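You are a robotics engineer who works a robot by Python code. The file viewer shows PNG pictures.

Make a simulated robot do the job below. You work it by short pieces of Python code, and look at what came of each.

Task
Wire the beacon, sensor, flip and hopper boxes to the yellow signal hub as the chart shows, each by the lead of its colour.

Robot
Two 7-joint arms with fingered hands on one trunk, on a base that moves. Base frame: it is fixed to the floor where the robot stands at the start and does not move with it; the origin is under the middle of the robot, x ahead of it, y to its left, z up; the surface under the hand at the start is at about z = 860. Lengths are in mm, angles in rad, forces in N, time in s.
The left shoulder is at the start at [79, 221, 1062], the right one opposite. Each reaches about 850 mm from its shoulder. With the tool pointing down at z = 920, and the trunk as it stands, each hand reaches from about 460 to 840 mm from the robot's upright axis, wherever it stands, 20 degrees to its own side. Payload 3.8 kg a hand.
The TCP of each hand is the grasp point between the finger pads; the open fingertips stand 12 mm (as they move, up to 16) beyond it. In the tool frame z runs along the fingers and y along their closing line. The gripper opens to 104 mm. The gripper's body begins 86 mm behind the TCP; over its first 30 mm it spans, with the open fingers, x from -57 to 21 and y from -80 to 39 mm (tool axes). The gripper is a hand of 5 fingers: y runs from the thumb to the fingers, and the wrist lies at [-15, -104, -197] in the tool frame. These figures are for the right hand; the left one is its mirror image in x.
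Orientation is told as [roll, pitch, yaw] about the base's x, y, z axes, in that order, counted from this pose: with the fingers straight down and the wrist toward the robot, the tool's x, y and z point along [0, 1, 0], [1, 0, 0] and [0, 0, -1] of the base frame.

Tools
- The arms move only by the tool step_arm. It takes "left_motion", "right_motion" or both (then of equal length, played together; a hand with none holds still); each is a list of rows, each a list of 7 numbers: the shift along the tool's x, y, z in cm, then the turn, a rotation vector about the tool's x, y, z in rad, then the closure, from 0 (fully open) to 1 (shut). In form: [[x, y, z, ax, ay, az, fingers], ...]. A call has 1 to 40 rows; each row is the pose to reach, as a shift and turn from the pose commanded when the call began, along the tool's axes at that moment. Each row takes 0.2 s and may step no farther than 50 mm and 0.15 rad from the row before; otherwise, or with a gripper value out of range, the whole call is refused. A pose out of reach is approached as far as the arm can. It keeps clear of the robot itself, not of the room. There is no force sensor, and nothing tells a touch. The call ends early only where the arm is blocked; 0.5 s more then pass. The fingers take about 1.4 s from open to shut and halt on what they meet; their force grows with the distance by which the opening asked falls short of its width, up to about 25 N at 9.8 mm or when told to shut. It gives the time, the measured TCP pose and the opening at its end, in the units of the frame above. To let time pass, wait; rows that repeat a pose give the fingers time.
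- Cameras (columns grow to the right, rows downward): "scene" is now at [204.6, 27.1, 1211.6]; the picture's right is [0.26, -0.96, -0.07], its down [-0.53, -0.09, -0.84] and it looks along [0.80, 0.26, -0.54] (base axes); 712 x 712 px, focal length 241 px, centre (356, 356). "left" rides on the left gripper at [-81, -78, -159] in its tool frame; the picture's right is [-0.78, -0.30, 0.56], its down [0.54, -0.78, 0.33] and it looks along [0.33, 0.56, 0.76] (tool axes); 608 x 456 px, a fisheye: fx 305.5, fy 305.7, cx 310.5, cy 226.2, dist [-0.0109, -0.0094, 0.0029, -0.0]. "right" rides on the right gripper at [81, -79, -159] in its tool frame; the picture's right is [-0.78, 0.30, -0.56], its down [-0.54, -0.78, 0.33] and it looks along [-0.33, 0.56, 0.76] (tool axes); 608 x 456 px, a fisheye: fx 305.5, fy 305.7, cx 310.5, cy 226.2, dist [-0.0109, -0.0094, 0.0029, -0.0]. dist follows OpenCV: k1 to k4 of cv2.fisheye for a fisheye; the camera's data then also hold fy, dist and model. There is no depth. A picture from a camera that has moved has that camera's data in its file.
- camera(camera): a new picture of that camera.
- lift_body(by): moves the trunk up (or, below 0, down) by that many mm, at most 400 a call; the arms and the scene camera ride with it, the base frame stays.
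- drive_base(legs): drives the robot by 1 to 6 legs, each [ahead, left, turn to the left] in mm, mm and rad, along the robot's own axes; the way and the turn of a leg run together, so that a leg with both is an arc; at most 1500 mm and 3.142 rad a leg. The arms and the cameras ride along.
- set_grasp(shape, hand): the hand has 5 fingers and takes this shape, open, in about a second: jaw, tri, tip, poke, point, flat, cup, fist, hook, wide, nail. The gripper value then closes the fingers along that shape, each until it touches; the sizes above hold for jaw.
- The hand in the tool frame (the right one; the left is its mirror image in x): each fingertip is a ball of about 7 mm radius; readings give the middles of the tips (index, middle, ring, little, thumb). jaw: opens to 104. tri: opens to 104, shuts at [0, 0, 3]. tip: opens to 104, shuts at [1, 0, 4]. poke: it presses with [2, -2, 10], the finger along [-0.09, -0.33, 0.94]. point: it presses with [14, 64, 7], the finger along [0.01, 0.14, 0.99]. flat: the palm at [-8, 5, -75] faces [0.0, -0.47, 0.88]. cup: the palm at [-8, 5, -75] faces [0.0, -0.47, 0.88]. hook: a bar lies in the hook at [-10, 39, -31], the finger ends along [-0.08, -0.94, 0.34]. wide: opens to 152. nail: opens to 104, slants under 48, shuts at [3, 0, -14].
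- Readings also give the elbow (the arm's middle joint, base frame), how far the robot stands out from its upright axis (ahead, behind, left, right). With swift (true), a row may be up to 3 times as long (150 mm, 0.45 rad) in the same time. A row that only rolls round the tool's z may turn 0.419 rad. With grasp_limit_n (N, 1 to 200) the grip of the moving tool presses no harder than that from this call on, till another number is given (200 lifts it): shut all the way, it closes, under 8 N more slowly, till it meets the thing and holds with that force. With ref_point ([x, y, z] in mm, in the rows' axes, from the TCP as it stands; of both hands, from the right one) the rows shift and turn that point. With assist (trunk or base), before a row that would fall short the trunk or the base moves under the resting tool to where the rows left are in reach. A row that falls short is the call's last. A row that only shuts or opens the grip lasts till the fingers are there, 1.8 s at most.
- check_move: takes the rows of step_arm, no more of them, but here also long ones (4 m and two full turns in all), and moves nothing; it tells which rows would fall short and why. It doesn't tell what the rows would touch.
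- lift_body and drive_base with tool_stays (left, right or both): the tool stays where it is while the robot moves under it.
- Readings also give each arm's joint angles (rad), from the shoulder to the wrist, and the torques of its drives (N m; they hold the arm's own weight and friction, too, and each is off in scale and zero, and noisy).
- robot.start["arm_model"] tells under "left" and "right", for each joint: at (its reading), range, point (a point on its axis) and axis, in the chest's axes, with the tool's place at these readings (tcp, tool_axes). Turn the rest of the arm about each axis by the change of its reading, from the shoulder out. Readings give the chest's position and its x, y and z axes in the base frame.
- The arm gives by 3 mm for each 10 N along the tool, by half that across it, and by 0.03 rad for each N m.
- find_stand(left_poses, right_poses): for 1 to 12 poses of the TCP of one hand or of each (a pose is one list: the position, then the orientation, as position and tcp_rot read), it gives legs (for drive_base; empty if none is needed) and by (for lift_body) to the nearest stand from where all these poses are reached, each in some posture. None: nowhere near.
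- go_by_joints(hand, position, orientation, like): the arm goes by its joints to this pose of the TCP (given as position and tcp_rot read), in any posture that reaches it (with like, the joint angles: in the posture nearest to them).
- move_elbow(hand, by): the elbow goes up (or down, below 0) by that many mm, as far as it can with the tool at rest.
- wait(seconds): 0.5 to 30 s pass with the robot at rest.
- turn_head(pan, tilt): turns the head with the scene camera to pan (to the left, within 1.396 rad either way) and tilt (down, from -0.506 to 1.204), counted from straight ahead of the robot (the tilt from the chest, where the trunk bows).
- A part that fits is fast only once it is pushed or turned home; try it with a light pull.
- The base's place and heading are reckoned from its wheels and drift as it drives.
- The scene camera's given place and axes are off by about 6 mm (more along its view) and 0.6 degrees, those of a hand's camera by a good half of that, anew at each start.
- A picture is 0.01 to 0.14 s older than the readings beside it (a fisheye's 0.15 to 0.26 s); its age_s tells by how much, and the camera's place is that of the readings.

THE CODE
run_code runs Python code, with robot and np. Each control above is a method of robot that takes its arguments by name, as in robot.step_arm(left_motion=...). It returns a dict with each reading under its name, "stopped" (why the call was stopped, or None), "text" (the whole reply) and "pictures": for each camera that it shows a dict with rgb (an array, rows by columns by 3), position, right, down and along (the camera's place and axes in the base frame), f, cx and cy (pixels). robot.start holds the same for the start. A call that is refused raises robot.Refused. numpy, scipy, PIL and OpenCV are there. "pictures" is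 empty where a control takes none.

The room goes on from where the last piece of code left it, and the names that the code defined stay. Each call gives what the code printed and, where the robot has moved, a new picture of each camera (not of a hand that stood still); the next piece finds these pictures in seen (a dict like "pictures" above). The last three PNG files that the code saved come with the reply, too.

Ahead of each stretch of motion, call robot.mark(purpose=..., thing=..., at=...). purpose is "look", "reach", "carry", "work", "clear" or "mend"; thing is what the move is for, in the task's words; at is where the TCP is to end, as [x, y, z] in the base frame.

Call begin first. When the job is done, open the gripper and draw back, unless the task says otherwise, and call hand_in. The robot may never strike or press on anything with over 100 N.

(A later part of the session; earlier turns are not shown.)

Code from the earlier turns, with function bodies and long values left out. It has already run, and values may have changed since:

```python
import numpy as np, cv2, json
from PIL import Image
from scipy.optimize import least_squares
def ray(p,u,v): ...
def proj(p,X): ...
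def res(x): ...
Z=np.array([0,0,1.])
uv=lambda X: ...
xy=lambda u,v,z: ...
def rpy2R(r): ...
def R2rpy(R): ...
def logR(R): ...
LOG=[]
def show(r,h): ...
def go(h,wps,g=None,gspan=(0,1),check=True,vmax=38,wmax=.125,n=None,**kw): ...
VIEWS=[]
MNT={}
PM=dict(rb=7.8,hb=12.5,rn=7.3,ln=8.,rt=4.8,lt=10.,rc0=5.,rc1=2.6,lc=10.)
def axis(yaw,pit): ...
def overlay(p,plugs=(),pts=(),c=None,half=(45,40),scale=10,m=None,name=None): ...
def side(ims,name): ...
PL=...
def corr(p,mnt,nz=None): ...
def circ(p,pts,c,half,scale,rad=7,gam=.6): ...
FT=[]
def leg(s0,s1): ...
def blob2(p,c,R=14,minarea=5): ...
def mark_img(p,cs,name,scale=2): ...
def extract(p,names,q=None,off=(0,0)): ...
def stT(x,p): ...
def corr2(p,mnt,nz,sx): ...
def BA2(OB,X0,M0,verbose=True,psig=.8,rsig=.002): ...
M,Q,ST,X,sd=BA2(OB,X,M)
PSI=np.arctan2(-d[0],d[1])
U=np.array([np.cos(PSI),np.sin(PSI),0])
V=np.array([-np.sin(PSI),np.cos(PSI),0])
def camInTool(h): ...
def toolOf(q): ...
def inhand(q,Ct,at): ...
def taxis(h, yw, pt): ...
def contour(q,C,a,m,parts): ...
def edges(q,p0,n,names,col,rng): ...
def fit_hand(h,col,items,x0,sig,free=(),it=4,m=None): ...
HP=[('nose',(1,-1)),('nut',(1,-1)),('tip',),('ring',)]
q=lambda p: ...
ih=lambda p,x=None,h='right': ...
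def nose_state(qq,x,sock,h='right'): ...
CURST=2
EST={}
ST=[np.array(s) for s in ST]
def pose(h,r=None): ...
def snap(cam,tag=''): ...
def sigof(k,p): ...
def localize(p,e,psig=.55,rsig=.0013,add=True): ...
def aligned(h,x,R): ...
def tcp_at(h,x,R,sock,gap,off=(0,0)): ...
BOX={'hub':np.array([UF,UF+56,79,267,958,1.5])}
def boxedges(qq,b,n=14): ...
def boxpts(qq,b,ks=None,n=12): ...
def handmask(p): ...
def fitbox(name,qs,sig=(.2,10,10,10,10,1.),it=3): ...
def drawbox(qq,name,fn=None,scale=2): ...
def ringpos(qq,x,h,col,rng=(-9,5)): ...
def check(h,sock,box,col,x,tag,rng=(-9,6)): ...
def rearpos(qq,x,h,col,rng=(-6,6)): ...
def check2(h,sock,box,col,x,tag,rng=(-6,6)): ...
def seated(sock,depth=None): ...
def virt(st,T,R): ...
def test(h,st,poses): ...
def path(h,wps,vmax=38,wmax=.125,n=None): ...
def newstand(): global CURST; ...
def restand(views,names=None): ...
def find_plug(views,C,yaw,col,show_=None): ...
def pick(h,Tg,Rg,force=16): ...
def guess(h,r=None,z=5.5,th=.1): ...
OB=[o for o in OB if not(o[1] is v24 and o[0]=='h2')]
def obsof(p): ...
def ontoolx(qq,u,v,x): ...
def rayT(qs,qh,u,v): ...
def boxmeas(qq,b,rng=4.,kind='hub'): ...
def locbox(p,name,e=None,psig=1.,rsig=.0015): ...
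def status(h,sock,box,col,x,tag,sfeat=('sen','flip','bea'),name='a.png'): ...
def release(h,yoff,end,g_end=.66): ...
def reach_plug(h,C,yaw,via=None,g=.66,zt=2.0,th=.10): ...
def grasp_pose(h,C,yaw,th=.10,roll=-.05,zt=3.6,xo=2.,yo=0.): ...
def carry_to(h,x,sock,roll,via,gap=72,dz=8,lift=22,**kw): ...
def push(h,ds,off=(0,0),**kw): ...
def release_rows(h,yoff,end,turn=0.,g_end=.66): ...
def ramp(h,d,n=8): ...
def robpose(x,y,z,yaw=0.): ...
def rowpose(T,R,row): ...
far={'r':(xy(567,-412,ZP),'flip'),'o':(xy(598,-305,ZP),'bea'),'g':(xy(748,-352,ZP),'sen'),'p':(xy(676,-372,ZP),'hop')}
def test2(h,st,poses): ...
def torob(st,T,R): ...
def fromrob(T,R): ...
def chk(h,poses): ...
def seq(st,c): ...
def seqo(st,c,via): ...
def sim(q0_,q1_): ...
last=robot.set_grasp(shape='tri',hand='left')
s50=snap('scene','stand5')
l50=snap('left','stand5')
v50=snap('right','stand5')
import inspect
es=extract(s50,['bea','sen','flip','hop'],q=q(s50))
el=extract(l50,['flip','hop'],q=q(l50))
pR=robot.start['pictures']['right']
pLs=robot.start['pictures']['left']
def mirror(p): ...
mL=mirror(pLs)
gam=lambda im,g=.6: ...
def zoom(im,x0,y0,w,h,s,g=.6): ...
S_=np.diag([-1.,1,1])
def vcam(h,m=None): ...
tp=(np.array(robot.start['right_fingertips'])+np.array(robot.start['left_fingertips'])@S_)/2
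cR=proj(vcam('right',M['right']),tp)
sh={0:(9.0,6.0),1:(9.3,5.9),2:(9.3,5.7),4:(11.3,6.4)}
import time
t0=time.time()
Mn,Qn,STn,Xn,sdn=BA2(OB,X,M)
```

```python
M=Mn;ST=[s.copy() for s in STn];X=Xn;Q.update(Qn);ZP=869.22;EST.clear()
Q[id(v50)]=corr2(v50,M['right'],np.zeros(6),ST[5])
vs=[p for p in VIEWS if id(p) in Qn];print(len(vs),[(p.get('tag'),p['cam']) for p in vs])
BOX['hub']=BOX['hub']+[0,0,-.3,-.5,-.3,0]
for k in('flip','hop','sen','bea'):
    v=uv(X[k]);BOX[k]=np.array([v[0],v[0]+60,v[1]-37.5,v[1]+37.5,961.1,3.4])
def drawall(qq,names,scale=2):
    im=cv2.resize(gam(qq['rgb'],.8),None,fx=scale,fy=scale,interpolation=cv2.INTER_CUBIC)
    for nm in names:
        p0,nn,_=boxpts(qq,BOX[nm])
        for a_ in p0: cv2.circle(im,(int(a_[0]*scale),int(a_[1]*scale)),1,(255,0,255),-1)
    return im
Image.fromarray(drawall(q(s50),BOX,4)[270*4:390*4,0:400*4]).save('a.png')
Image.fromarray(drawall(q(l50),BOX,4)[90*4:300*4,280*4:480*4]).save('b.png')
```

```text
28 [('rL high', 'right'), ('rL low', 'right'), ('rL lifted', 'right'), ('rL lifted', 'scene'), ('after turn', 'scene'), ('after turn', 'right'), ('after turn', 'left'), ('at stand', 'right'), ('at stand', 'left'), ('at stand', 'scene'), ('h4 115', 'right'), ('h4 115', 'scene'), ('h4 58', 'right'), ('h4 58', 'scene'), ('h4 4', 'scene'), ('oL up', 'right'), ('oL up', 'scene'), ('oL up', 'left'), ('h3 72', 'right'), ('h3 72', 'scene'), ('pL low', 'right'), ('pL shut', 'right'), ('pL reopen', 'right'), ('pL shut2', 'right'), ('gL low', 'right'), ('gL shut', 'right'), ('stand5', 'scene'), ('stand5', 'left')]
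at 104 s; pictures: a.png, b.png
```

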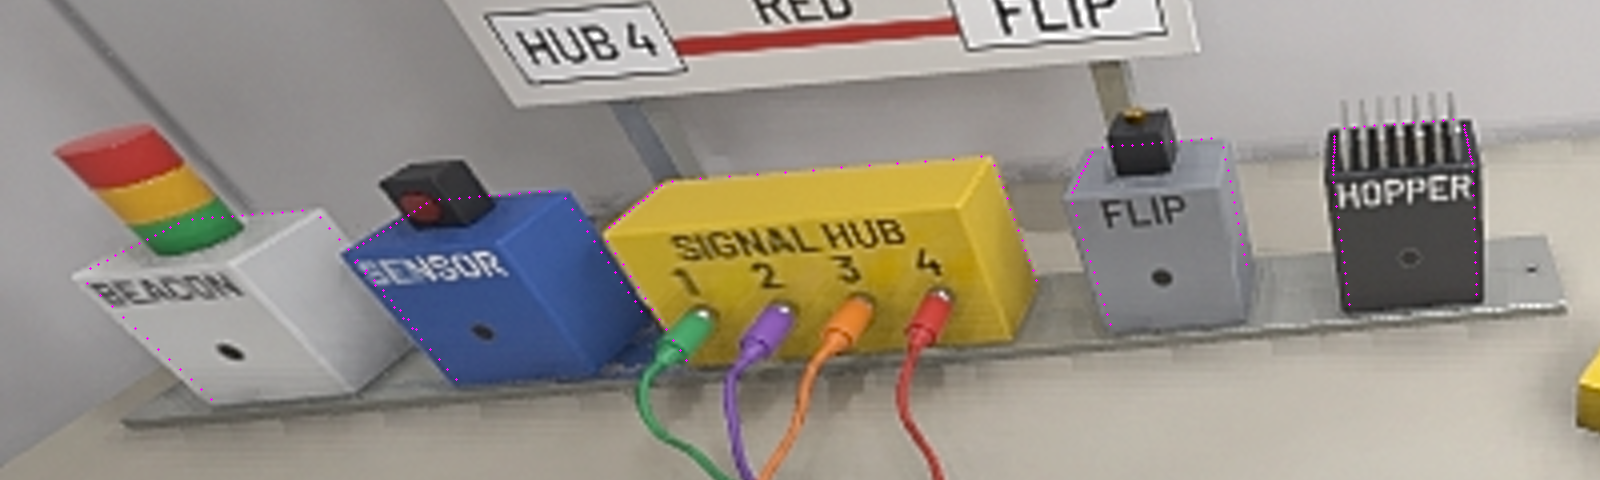

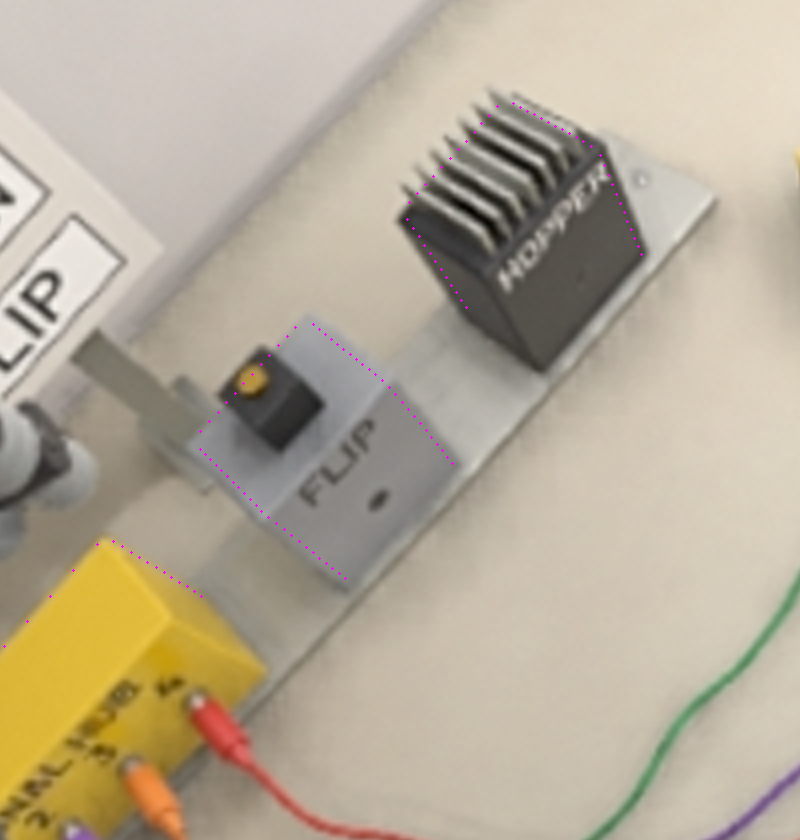

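```python
qs=[q(p) for p in vs if p.get('tag') in('after turn','at stand','h4 115','oL up','h3 72','stand5','rL lifted')]
fitbox('hub',qs,sig=(.2,1,1,1,1,.3))
for k in('flip','hop','sen','bea'):
    v=uv(X[k]);BOX[k]=np.array([v[0],v[0]+60,v[1]-40,v[1]+40,BOX['hub'][4],3.4]);fitbox(k,qs,sig=(.1,.15,1,1,.15,.1));print('  centre',BOX[k][2:4].mean().round(2),'width',np.diff(BOX[k][2:4]).round(2),'socket',v)
FP={}
ims=[]
for c in 'rogp':
    views=[s50,v50]+([l50] if c in 'gp' else [])
    FP[c]=find_plug(views,far[c][0],PSI-np.pi/2,c);ims.append(np.vstack([overlay(q(p),[(FP[c][0],axis(FP[c][1],0))],half=(30,20),scale=6) for p in [s50,v50]]))
side(ims,'a.png')
```

```text
hub [900.7  960.68  77.75 267.28 961.04   3.11] sd [0.14 0.14 0.08 0.1  0.14 0.36] n [5, 48, 18, 49, 13, 16, 22, 22, 30, 35, 35, 59, 8, 42, 50, 38, 0] med res px 0.10075528212243727
flip [901.68 961.   -58.15  22.58 959.56  -1.13] sd [0.16 0.13 0.12 0.14 0.17 0.44] n [24, 56, 31, 2, 2, 0, 7, 49, 19, 45, 23, 42, 0, 14, 42, 36, 43] med res px 0.3037745869600164
  centre -17.79 width [80.73] socket [901.01 -17.47 905.82]
hop [ 901.29  961.16 -199.61 -115.22  960.76    3.41] sd [0.2  0.16 0.1  0.09 0.15 0.1 ] n [46, 37, 33, 0, 0, 0, 0, 23, 0, 43, 17, 43, 0, 0, 41, 60, 44] med res px 0.10849657511062709
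  centre -157.41 width [84.4] socket [ 901.21 -157.53  905.81]
sen [900.67 960.79 320.89 405.41 960.95   3.37] sd [0.08 0.16 0.06 0.06 0.08 0.1 ] n [0, 43, 15, 39, 55, 44, 58, 24, 0, 42, 55, 43, 46, 0, 45, 43, 19] med res px 0.1042002300340429
  centre 363.15 width [84.53] socket [900.66 362.93 905.79]
bea [899.96 960.49 460.6  545.34 961.33   3.38] sd [0.16 0.13 0.1  0.13 0.12 0.1 ] n [0, 35, 25, 33, 44, 19, 37, 3, 0, 3, 18, 29, 51, 0, 39, 33, 18] med res px 0.1062635090266551
  centre 502.97 width [84.74] socket [900.51 503.42 905.84]
plug [ 566.81 -410.39  869.22] yaw-table -1.582 err 0.118
plug [ 595.26 -309.42  869.22] yaw-table -1.695 err 0.113
plug [ 748.03 -350.04  869.22] yaw-table -1.519 err 0.112
plug [ 675.02 -369.07  869.22] yaw-table -1.53 err 0.119
at 104 s; pictures: a.png
```

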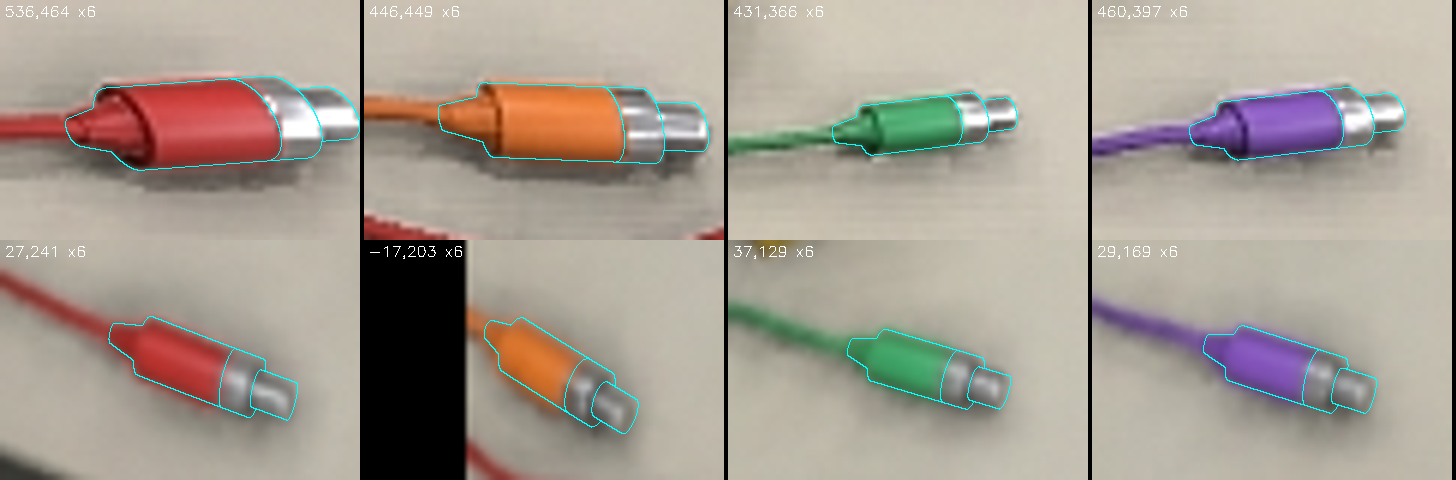

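```python
v=uv(X['flip']);BOX['flip']=np.array([v[0],v[0]+60,v[1]-42.25,v[1]+42.25,961.,3.4])
for k in('hop','sen','bea'): v=uv(X[k]);BOX[k]=np.array([v[0],v[0]+60,v[1]-42.25,v[1]+42.25,961.,3.4])
h='left';C,yw=FP['r'];Tg,Rg=grasp_pose(h,C,yw,zt=2.8,yo=-.5)
def toodo(T,R):
    Rw,t=stT(ST[CURST],{'read':last});return Rw.T@(T-t),Rw.T@R
To,Ro=toodo(Tg+xy(6,14,112),Rg);print(To,R2rpy(Ro),rpy2R(R2rpy(Ro))-Ro)
robot.mark(purpose='reach',thing='red lead, free plug',at=[float(a) for a in toodo(Tg,Rg)[0]])
try:
    last=robot.go_by_joints(hand='left',position=[float(a) for a in To],orientation=[float(a) for a in R2rpy(Ro)],like=[2.42,-0.04,-1.67,1.71,1.49,-1.58,2.02]);LOG.append(last);show(last,'left');print(last['text'][:400])
except robot.Refused as ex: print('refused',ex)
```

```text
[ 683.05 -148.11  984.02] [-0.1  -0.05  0.38] [[ 0. -0. -0.]
 [-0.  0. -0.]
 [-0. -0.  0.]]
t 109.0 stopped None left [682.7, -147.0, 984.3] [-0.098, -0.049, 0.378] w 102.0 tips [[-7.8, 57.6, 3.3], [8.7, 59.2, 3.9], [-0.2, -60.0, 1.7]] q [2.391, -0.103, -1.616, 1.717, 1.466, -1.649, 2.091] elbow [565.5, 169.1, 1213.4]
t: 109.0
left_position: [682.7, -147.0, 984.3]
left_tcp_rot: [-0.098, -0.049, 0.378]
left_width: 102.0
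left_shape: tri
left_fingertips: [[-7.8, 57.6, 3.3], [8.7, 59.2, 3.9], [24.9, -7.5, -55.5], [36.3, -7.9, -62.6], [-0.2, -60.0, 1.7]]
left_joint angles: [2.391, -0.103, -1.616, 1.717, 1.466, -1.649, 2.091]
left_joint torques: [12.31, 4.3, 6.51, -3.11, -0.8, -0.31, 0.07]
left_elbow: [565.5, 169.1,
at 109 s; pictures: scene, left
```

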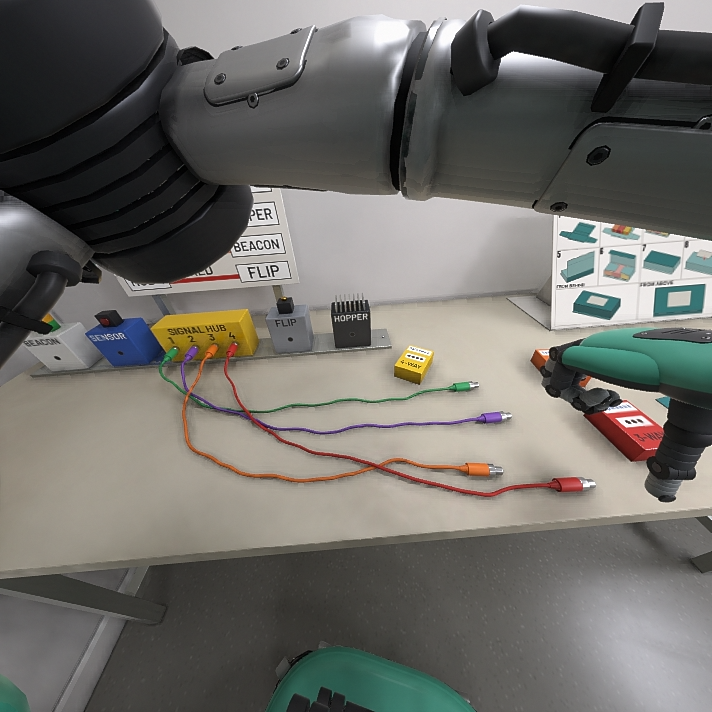

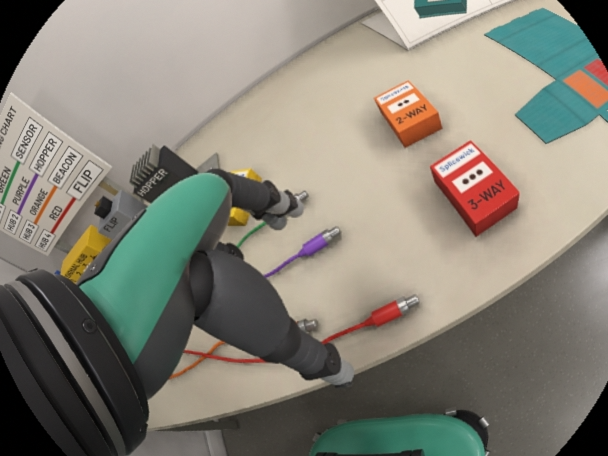

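```python
l51=snap('left','rR high');s51=snap('scene','rR high');localize(s51,extract(s51,['bea','sen','flip','hop'],q=q(s51)))
for c in 'rp':
    for vw in ([l51],[s51],[v50]): find_plug(vw,*FP[c],c)
find_plug([l51,s51],*FP['r'],'r','a.png')
print(uv(pose('left')[0]),uv(Tg+xy(6,14,112)),logR(pose('left')[1]@Rg.T))
print(PL.keys(),PL['rL'])
```

```text
rR high scene {'bea': [-0.2, -0.2], 'sen': [-0.2, -0.0], 'flip': [-0.0, 0.2], 'hop': [-0.1, 0.3]}
loc [0.08 0.04 0.04] [-0.03 -0.03  0.01] res {'bea': [0.0, 0.1], 'sen': [0.1, 0.0], 'flip': [-0.1, -0.1], 'hop': [0.0, -0.2]}
plug [ 566.49 -411.61  869.22] yaw-table -1.601 err 0.11
plug [ 566.77 -410.9   869.22] yaw-table -1.589 err 0.125
plug [ 566.1  -409.69  869.22] yaw-table -1.597 err 0.111
plug [ 675.88 -370.    869.22] yaw-table -1.517 err 0.121
plug [ 675.27 -369.48  869.22] yaw-table -1.541 err 0.085
plug [ 674.79 -368.23  869.22] yaw-table -1.526 err 0.132
plug [ 566.61 -411.47  869.22] yaw-table -1.595 err 0.12
[ 572.61 -394.62  984.67] [ 573.33 -394.39  984.02] [0. 0. 0.]
dict_keys(['gL', 'pL', 'oL', 'rL', 'gR', 'pR', 'oR', 'pL2']) ('r', 1.9707963267948965)
at 109 s; pictures: a.png
```

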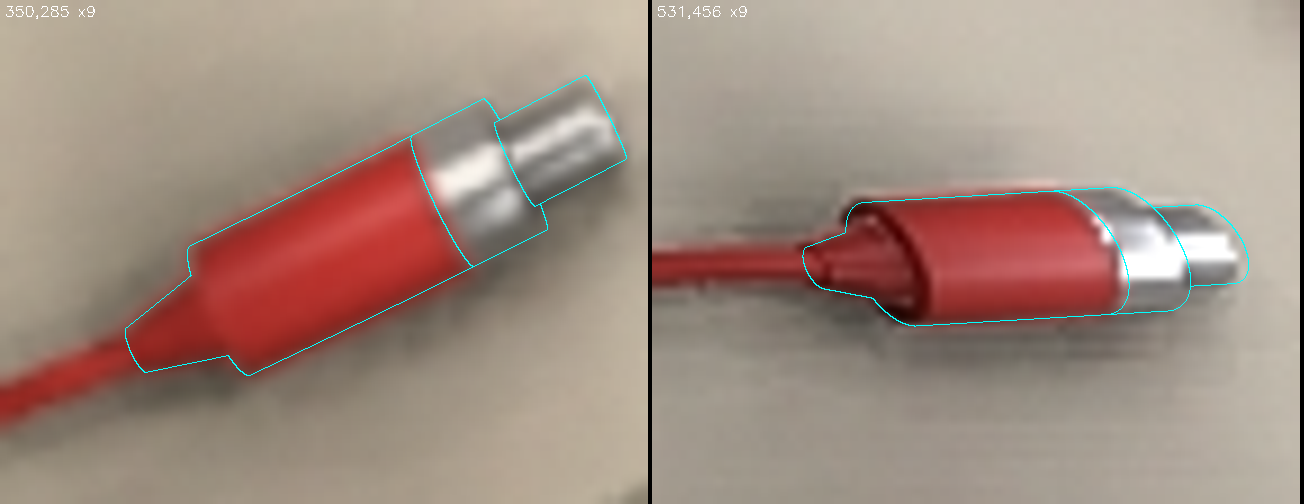

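```python
C,yw=find_plug([l51,s51],*FP['r'],'r');Tg,Rg=grasp_pose(h,C,yw,zt=3.,yo=-.5)
go(h,[(Tg+[0,0,26],Rg)],g=.66,vmax=26)
l52=snap('left','rR low');s52=snap('scene','rR low');localize(s52,extract(s52,['bea','sen','flip','hop'],q=q(s52)),add=False)
for vw in ([l52],[s52]): find_plug(vw,C,yw,'r')
T,R=pose(h);print(uv(T),uv(Tg+[0,0,26]),logR(R@Rg.T),last['left_fingertips'])
tw=T+np.array(last['left_fingertips'])@R.T
side([circ(q(l52),tw[[0,1,4]],proj(q(l52),T),(70,70),5),circ(q(s52),tw[[0,1,4]],proj(q(s52),T),(55,55),6)],'a.png')
```

```text
plug [ 566.61 -411.47  869.22] yaw-table -1.595 err 0.12
t 111.6 stopped None left [684.5, -164.2, 896.6] [-0.098, -0.051, 0.361] w 36.2 tips [[-8.5, 23.5, 3.9], [8.9, 25.6, 3.2], [0.5, -25.9, 3.3]] q [2.094, -0.175, -1.665, 1.724, 1.189, -1.696, 2.162] elbow [595.2, 151.7, 1140.1]
rR low scene {'bea': [-0.3, -0.2], 'sen': [-4.3, -1.4], 'flip': [-3.4, -4.9], 'hop': [-1.1, 4.7]}
loc [-0.05 -1.69 -0.24] [-0.05  0.06 -0.04] res {'bea': [-0.7, -0.3], 'sen': [3.3, 0.9], 'flip': [2.5, 4.4], 'hop': [0.2, -5.2]}
plug [ 565.33 -412.06  869.22] yaw-table -1.639 err 0.245
plug [ 564.88 -411.77  869.22] yaw-table -1.583 err 0.13
[ 566.51 -410.29  897.09] [ 567.16 -409.48  898.22] [ 0.  0. -0.] [[-8.5, 23.5, 3.9], [8.9, 25.6, 3.2], [25.6, -6.8, -55.6], [36.6, -7.5, -61.6], [0.5, -25.9, 3.3]]
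at 112 s; pictures: scene, left, a.png
```

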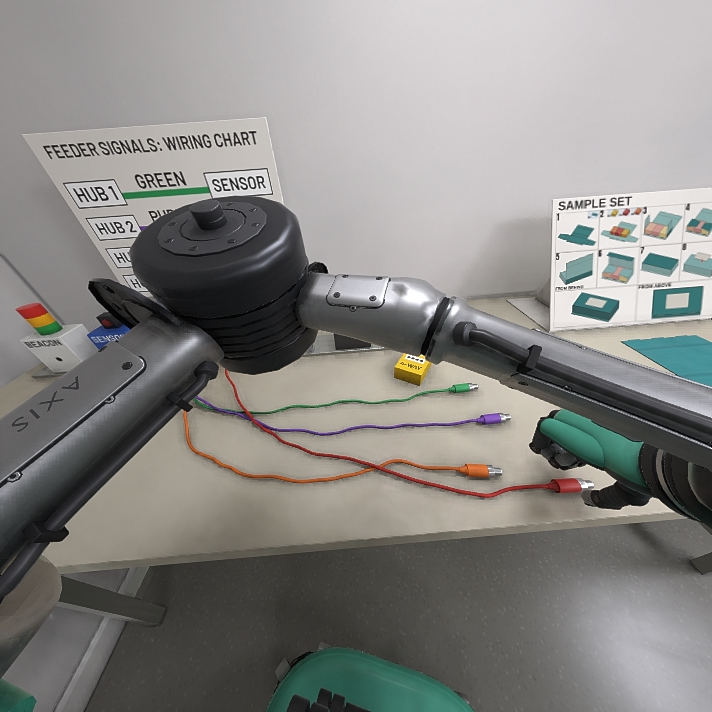

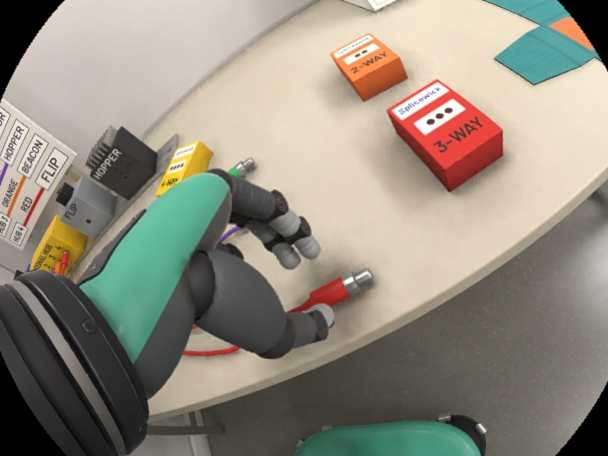

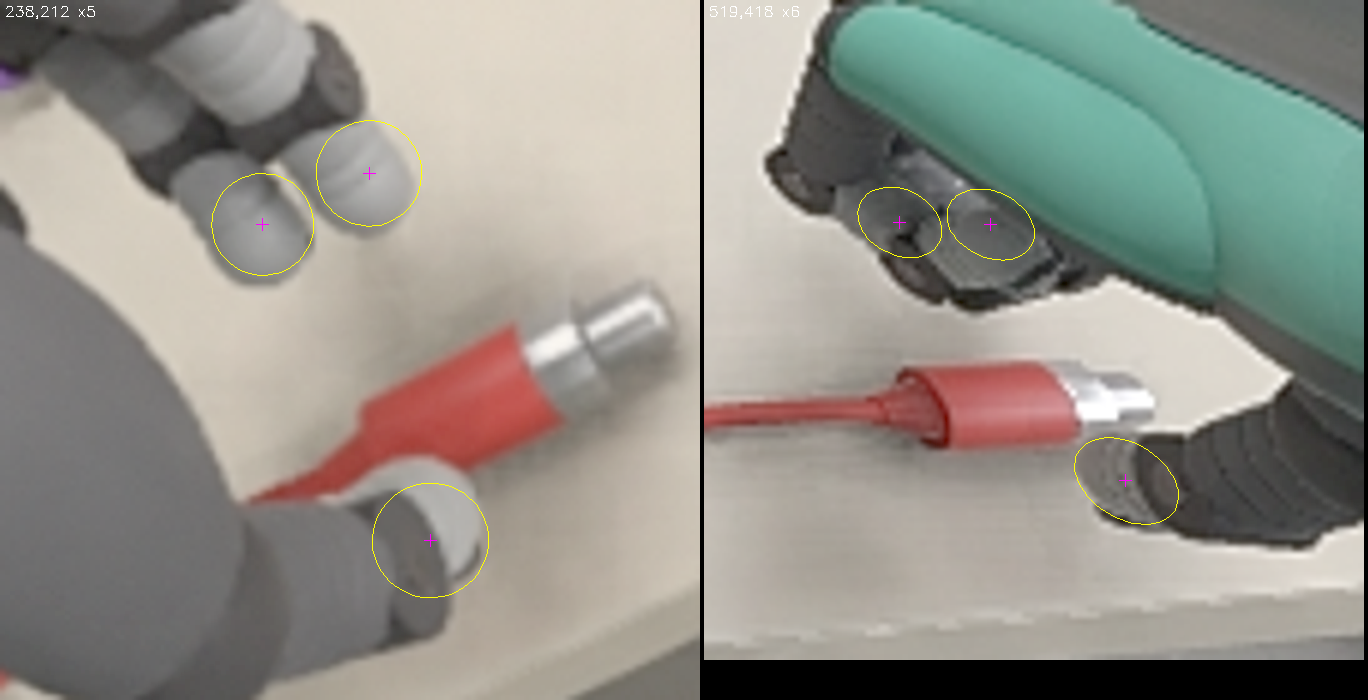

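```python
r=robot.camera(camera='left');print({k:r[k] for k in r if k.startswith('left_') or 'chest' in k})
Q[id(s52)]=corr2(s52,M['scene'],np.zeros(6),ST[5]);print(s52['position'],s51['position'])
def locplug(p,plugs,e=None,psig=.7,rsig=.0013,parts=None):
    """refine a view on plugs that lie at known places"""
    parts=parts or HP+[('body',(1,),(.1,.9))];x=np.zeros(6);cq=lambda x:corr2(p,M[p['cam']],x,ST[p['st']]);e=e or {}
    ks=list(e);Xa=np.array([X[k] for k in ks]).reshape(-1,3);c=np.array([e[k] for k in ks]).reshape(-1,2)
    for k in range(4):
        E=[]
        for C_,a_,col in plugs:
            p0,n,nm=contour(cq(x),C_,a_,PM,parts);E.append(edges(cq(x),p0,n,nm,col,3. if k==0 else 1.8))
        def f(x):
            r=[x[:3]/psig,x[3:]/rsig,((proj(cq(x),Xa)-c)/.4).ravel()]
            for (C_,a_,col),(e_,w) in zip(plugs,E):
                p0,n,nm=contour(cq(x),C_,a_,PM,parts);r.append(((p0-e_)*n).sum(1)*w/.9)
            return np.concatenate(r)
        x=least_squares(f,x,loss='soft_l1',x_scale=[1,1,1,.003,.003,.003]).x
    Q[id(p)]=cq(x);print('locplug',uv(x[:3]),x[3:]*57.3)
    if p['cam']!='scene' and p['read'] is last: EST[p['cam']]=(last,)+toolOf(q(p))
a=overlay(q(l52),[(C,axis(yw,0))],half=(45,36),scale=7)
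locplug(l52,[(C,axis(yw,0),'r')],extract(l52,['flip'],q=q(l52)),parts=HP)
side([a,overlay(q(l52),[(C,axis(yw,0))],half=(45,36),scale=7)],'a.png');print(uv(pose(h)[0]))
```

```text
{}
[ 459.6   18.6 1203.2] [ 461.3   18.8 1200.3]
rR low left {'flip': [-0.6, 1.0]}
locplug [-0.55 -0.02 -0.21] [-0.01  0.02 -0.13]
[ 566.02 -410.5   896.83]
at 112 s; pictures: a.png
```

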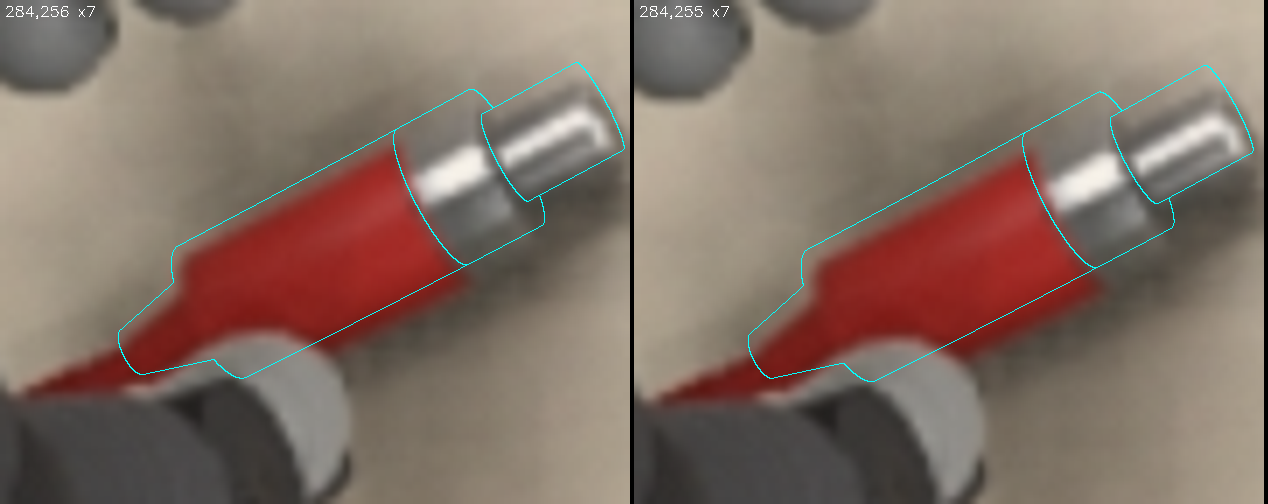

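```python
l53=snap('left','rR low b');print(l53['position'],l52['position'],l53.get('age_s'),np.abs(l53['rgb'].astype(float)-l52['rgb'])[230:340,270:390].mean())
print(r.keys())
e=extract(l53,['flip','hop'],q=q(l53))
locplug(l53,[(C,axis(yw,0),'r')],{'flip':e['flip']},psig=1.2,rsig=.002,parts=[('tip',),('ring',),('body',(1,-1),(.6,.95)),('nose',(1,-1))])
print(uv(pose(h)[0]))
side([overlay(q(l53),[(C,axis(yw,0))],half=(45,36),scale=7),drawall(q(l53),['flip','hop','hub'],3)[330:850,50:550]],'a.png')
```

```text
[ 624.7 -256.9 1058.8] [ 624.7 -256.9 1058.8] 0.193 7.940505050505051
dict_keys(['stopped', 'text', 'taken', 'pictures'])
rR low b left {'flip': [-0.7, 1.0], 'hop': [-0.7, 1.0]}
locplug [ 1.69  0.42 -0.02] [-0.03 -0.01 -0.08]
[ 568.28 -410.1   897.03]
at 112 s; pictures: a.png
```

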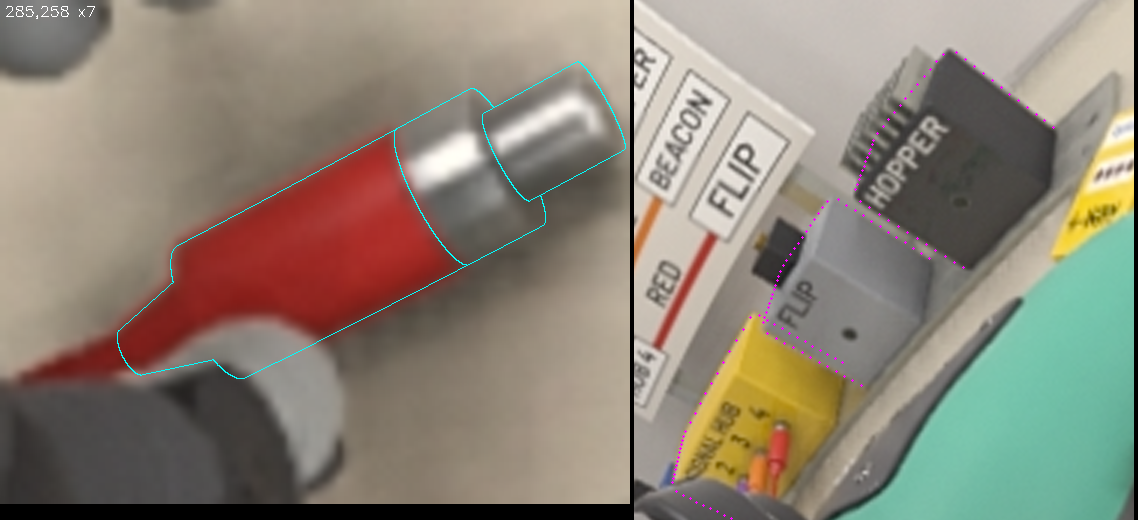

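```python
pick(h,Tg,Rg)
l54=snap('left','rR shut');locbox(l54,['hop','hub'],extract(l54,['flip'],q=q(l54)));T,R=pose(h);print(uv(T),uv(Tg),logR(R@Rg.T))
x0=guess(h,z=4.5);print(x0,R.T@(C-T))
xr,_,sd,e=fit_hand(h,'r',[(q(l54),q(l54),HP+[('body',(1,-1),(.8,.95))])],x0,[3,.7,1.5,.15,.05]);print(xr,sd,e)
Cw,aw=ih(l54,xr,h);print(uv(Cw),uv(aw))
side([overlay(q(l54),[ih(l54,xr,h)],half=(50,40),scale=8)],'a.png')
```

```text
t 114.7 stopped None left [682.6, -163.3, 873.8] [-0.099, -0.052, 0.371] w 7.3 tips [[-9.0, 9.1, 3.5], [7.7, 8.9, 4.6], [-0.3, -15.0, 2.9]] q [1.986, -0.18, -1.662, 1.726, 1.086, -1.745, 2.171] elbow [600.5, 153.1, 1106.5]
rR shut left {'flip': [-0.5, 0.3]}
locbox [ 0.22 -0.47 -0.18] [-0.01  0.   -0.04] n [{'bt': 4, 'lt': 5, 'fl': 12, 'br': 12}, {'bt': 12, 'lt': 7, 'fl': 0, 'br': 1}] rms px 0.37
[ 567.35 -409.75  873.56] [ 567.16 -409.48  872.22] [ 0. -0.  0.]
[-2.  -3.   4.5  0.   0.1] [-1.29 -0.92  4.45]
[-1.26 -3.38  3.9   0.    0.09] [0.29 0.49 1.01 0.01 0.02] 0.6402497578065366
[ 564.13 -411.34  869.64] [-0.02 -1.    0.01]
at 115 s; pictures: scene, left, a.png
```

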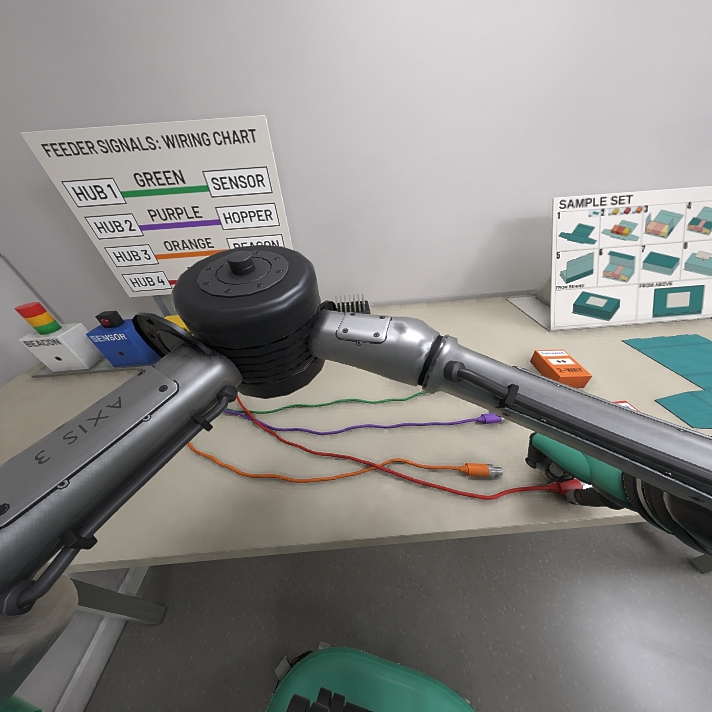

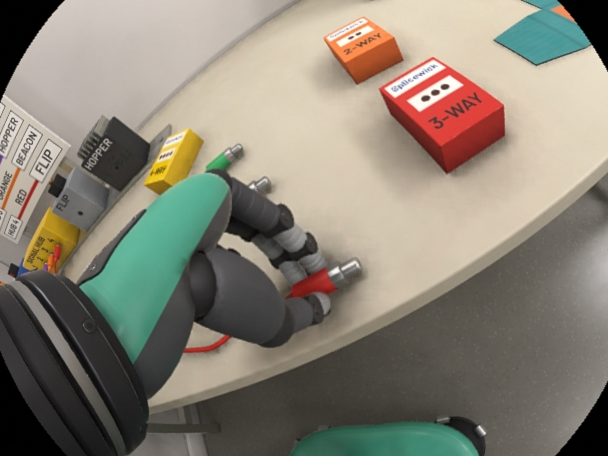

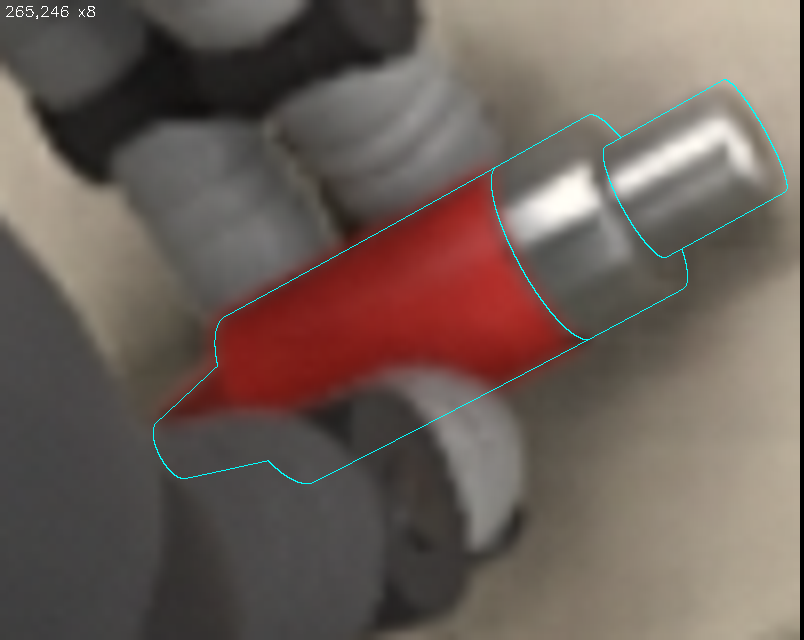

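```python
xr[2]=4.1
robot.mark(purpose='carry',thing='red lead, free plug, to the flip box',at=[float(a) for a in toodo(X['flip']-33*U,np.eye(3))[0]])
r,Ri=carry_to(h,xr,'flip',.15,[((625,-370,965),.15),((725,-200,985),.6),((785,-60,945),.92)])
if r:
    l55=snap('left','flip 72');s55=snap('scene','flip 72')
```

```text
t 119.4 stopped None left [744.8, 290.0, 916.7] [-0.086, 0.148, 1.957] w 7.2 tips [[-8.9, 10.2, 3.5], [7.7, 8.9, 4.6], [-0.3, -15.0, 2.9]] q [2.435, 0.78, -2.152, 1.805, 1.691, -1.792, 2.737] elbow [486.8, 408.9, 1178.0]
at 119 s; pictures: scene, left
```

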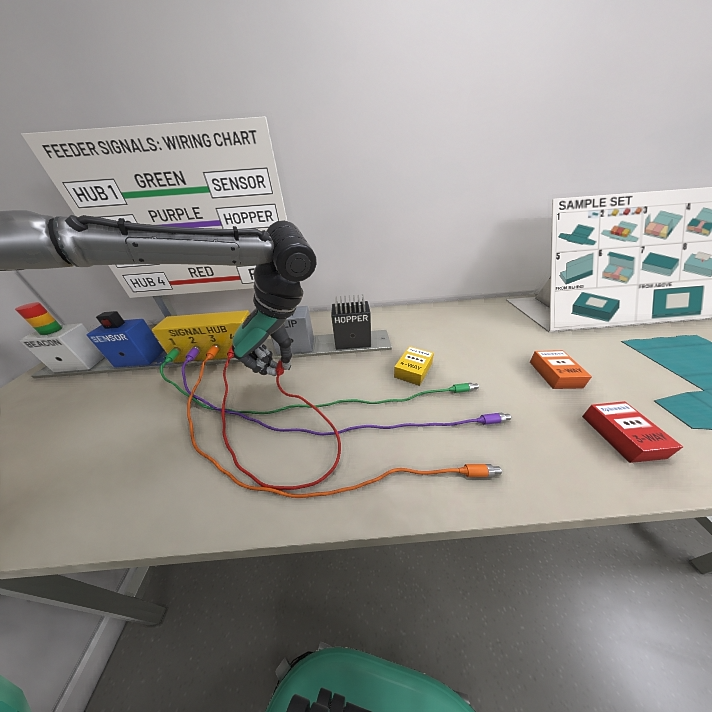

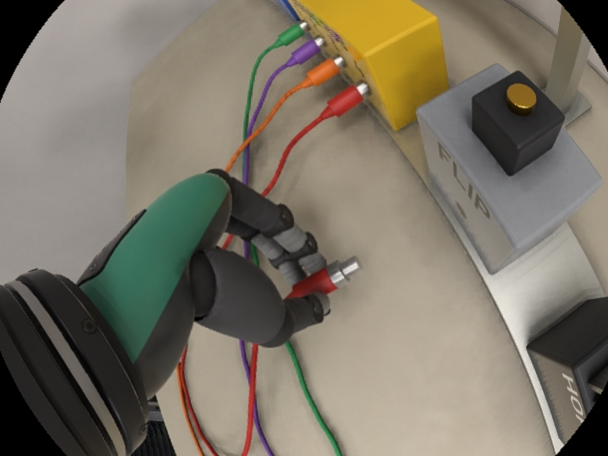

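```python
e55=extract(l55,['flip'],q=q(l55));localize(s55,extract(s55,['bea','sen','hop'],q=q(s55)),add=False)
locbox(l55,['hub','flip','hop'],e55);print(proj(q(l55),X['flip'])-e55['flip'])
T,R=pose(h);print(uv(T),logR(R@Ri.T))
x1,_,sd,e=fit_hand(h,'r',[(q(l55),q(l55),HP+[('body',(1,-1),(.8,.95))])],xr,[2,.7,.8,.1,.03]);print(x1,sd,e)
nose_state(q(l55),x1,'flip',h)
side([overlay(q(l55),[ih(l55,x1,h)],half=(50,40),scale=7),overlay(q(s55),[ih(l55,x1,h)],pts=[X['flip']],half=(22,28),scale=10)],'a.png')
Image.fromarray(drawall(q(l55),['hub','flip','hop'],3)[0:1368,800:]).save('b.png')
```

```text
flip 72 left {'flip': [-0.1, 4.9]}
flip 72 scene {'bea': [-0.3, -0.1], 'sen': [-0.3, -0.0], 'hop': [0.1, 0.1]}
loc [ 0.07  0.03 -0.05] [-0.03 -0.01 -0.  ] res {'bea': [0.0, 0.1], 'sen': [0.1, -0.1], 'hop': [-0.1, -0.1]}
locbox [ 1.82  2.79 -1.46] [ 0.01 -0.   -0.05] n [{'bt': 1, 'lt': 0, 'fl': 5, 'br': 11}, {'bt': 8, 'lt': 12, 'fl': 10, 'br': 4}, {'bt': 0, 'rt': 0, 'fr': 0, 'bl': 3}] rms px 0.48
[ 0.05 -0.42]
[797.66 -10.86 914.58] [ 0.  0. -0.]
[-1.53 -3.5   3.75  0.02  0.07] [0.26 0.35 0.69 0.01 0.02] 0.8521794840373017
nose-socket (u,v,z) [-69.73   3.18   5.96] axis [1.0, 0.018, 0.008]
at 119 s; pictures: a.png, b.png
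```

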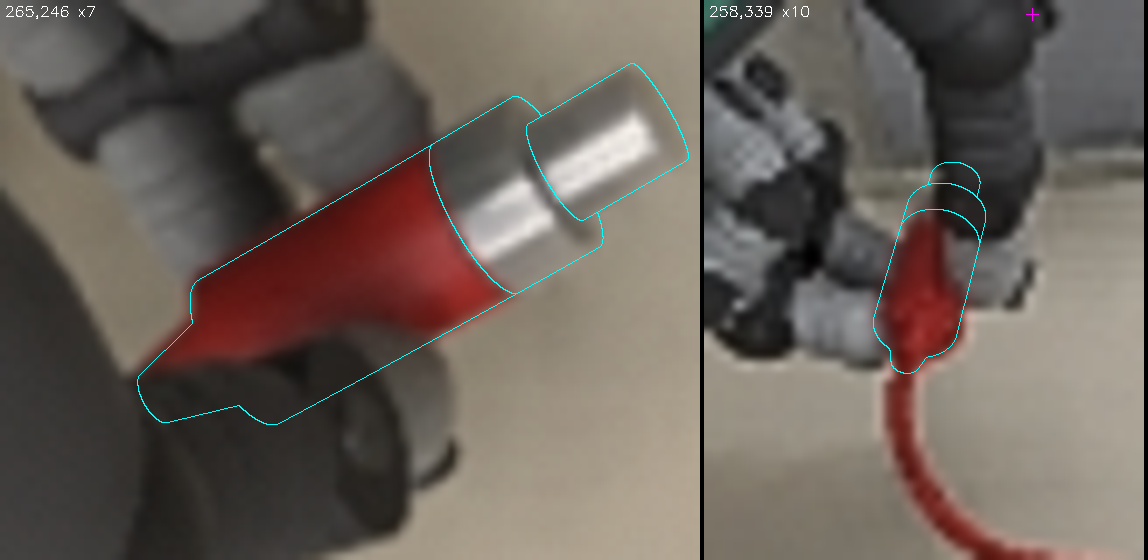

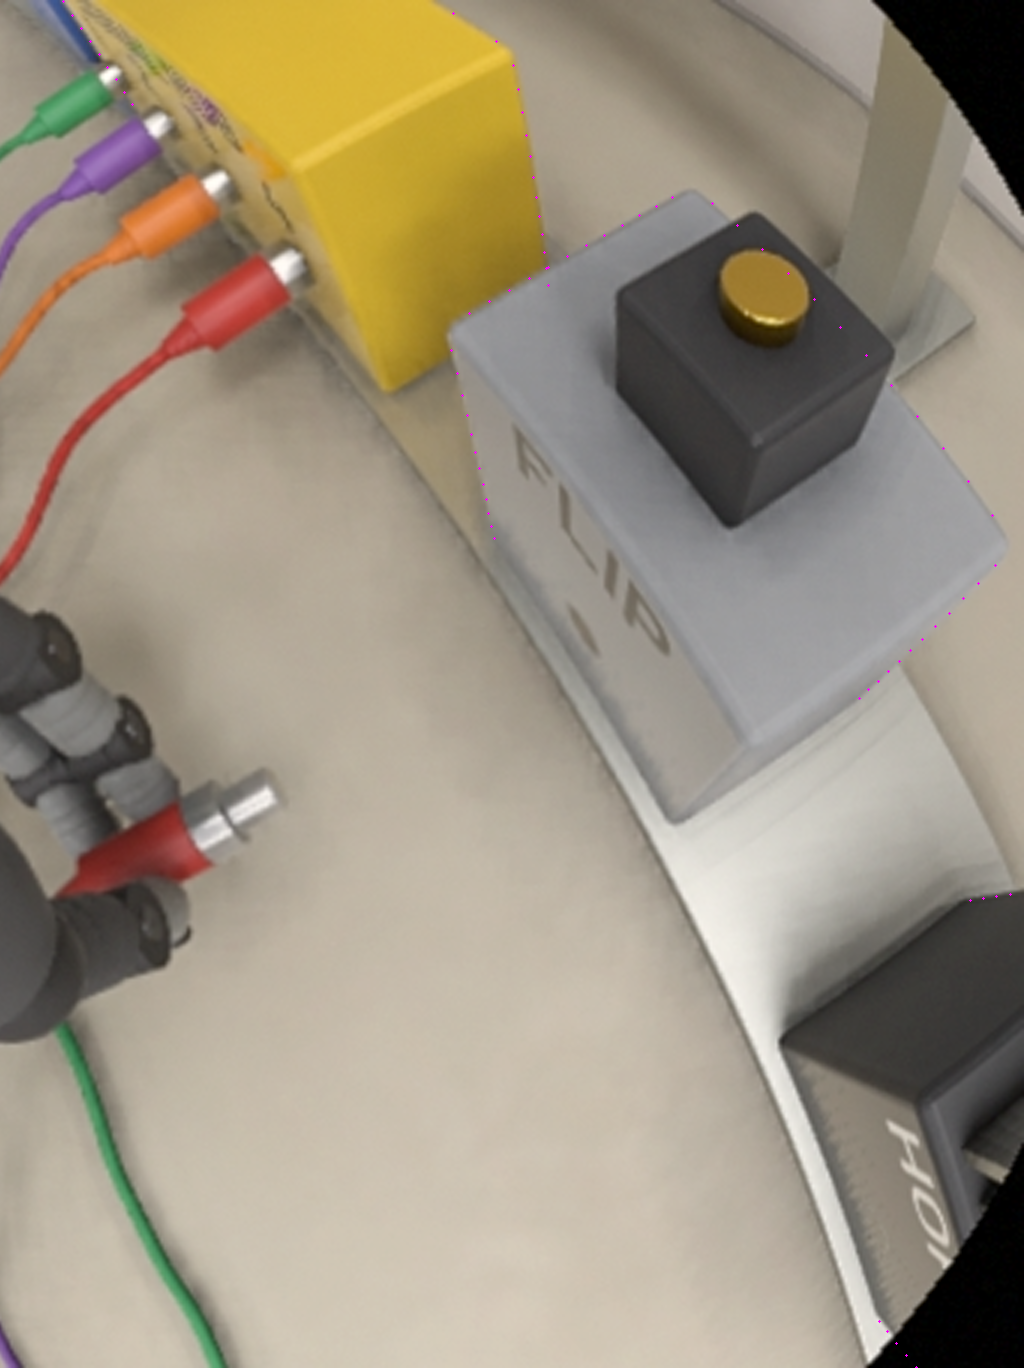

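```python
def world(T,R=np.eye(3)):
    Rw,t=stT(ST[CURST],{'read':last});return Rw@T+t,Rw@R
print('cmd',uv(tcp_at(h,xr,Ri,'flip',72)+[0,0,8]),'reading',uv(world(*pose(h,last))[0]),'cam raw',uv(toolOf(corr2(l55,M['left'],np.zeros(6),ST[5]))[0]),'cam loc',uv(pose(h)[0]))
l56=snap('left','flip 72b');print(extract(l56,['flip'],q=q(l56)))
SE=[(*seated(k),c) for k,c in zip(('h1','h2','h3','h4'),'gpor')]
q0=q(l56)
side([overlay(q0,[s[:2] for s in SE],c=(330,65),half=(60,55),scale=6),overlay(q(l55),[s[:2] for s in SE],c=(330,65),half=(60,55),scale=6)],'a.png')
side([overlay(q(l55),pts=[X['flip']+5.85*(np.cos(t)*V+np.sin(t)*Z) for t in np.linspace(0,6.28,13)],c=proj(q(l55),X['flip']),half=(25,25),scale=14),overlay(q(s55),c=(280,370),half=(22,25),scale=14)],'b.png')
```

```text
cmd [795.61 -13.54 917.25] reading [796.57 -12.4  916.7 ] cam raw [795.75 -13.72 916.03] cam loc [797.66 -10.86 914.58]
flip 72b left {'flip': [-0.1, 4.9]}
{'flip': array([461.24, 210.53])}
at 119 s; pictures: a.png, b.png
```

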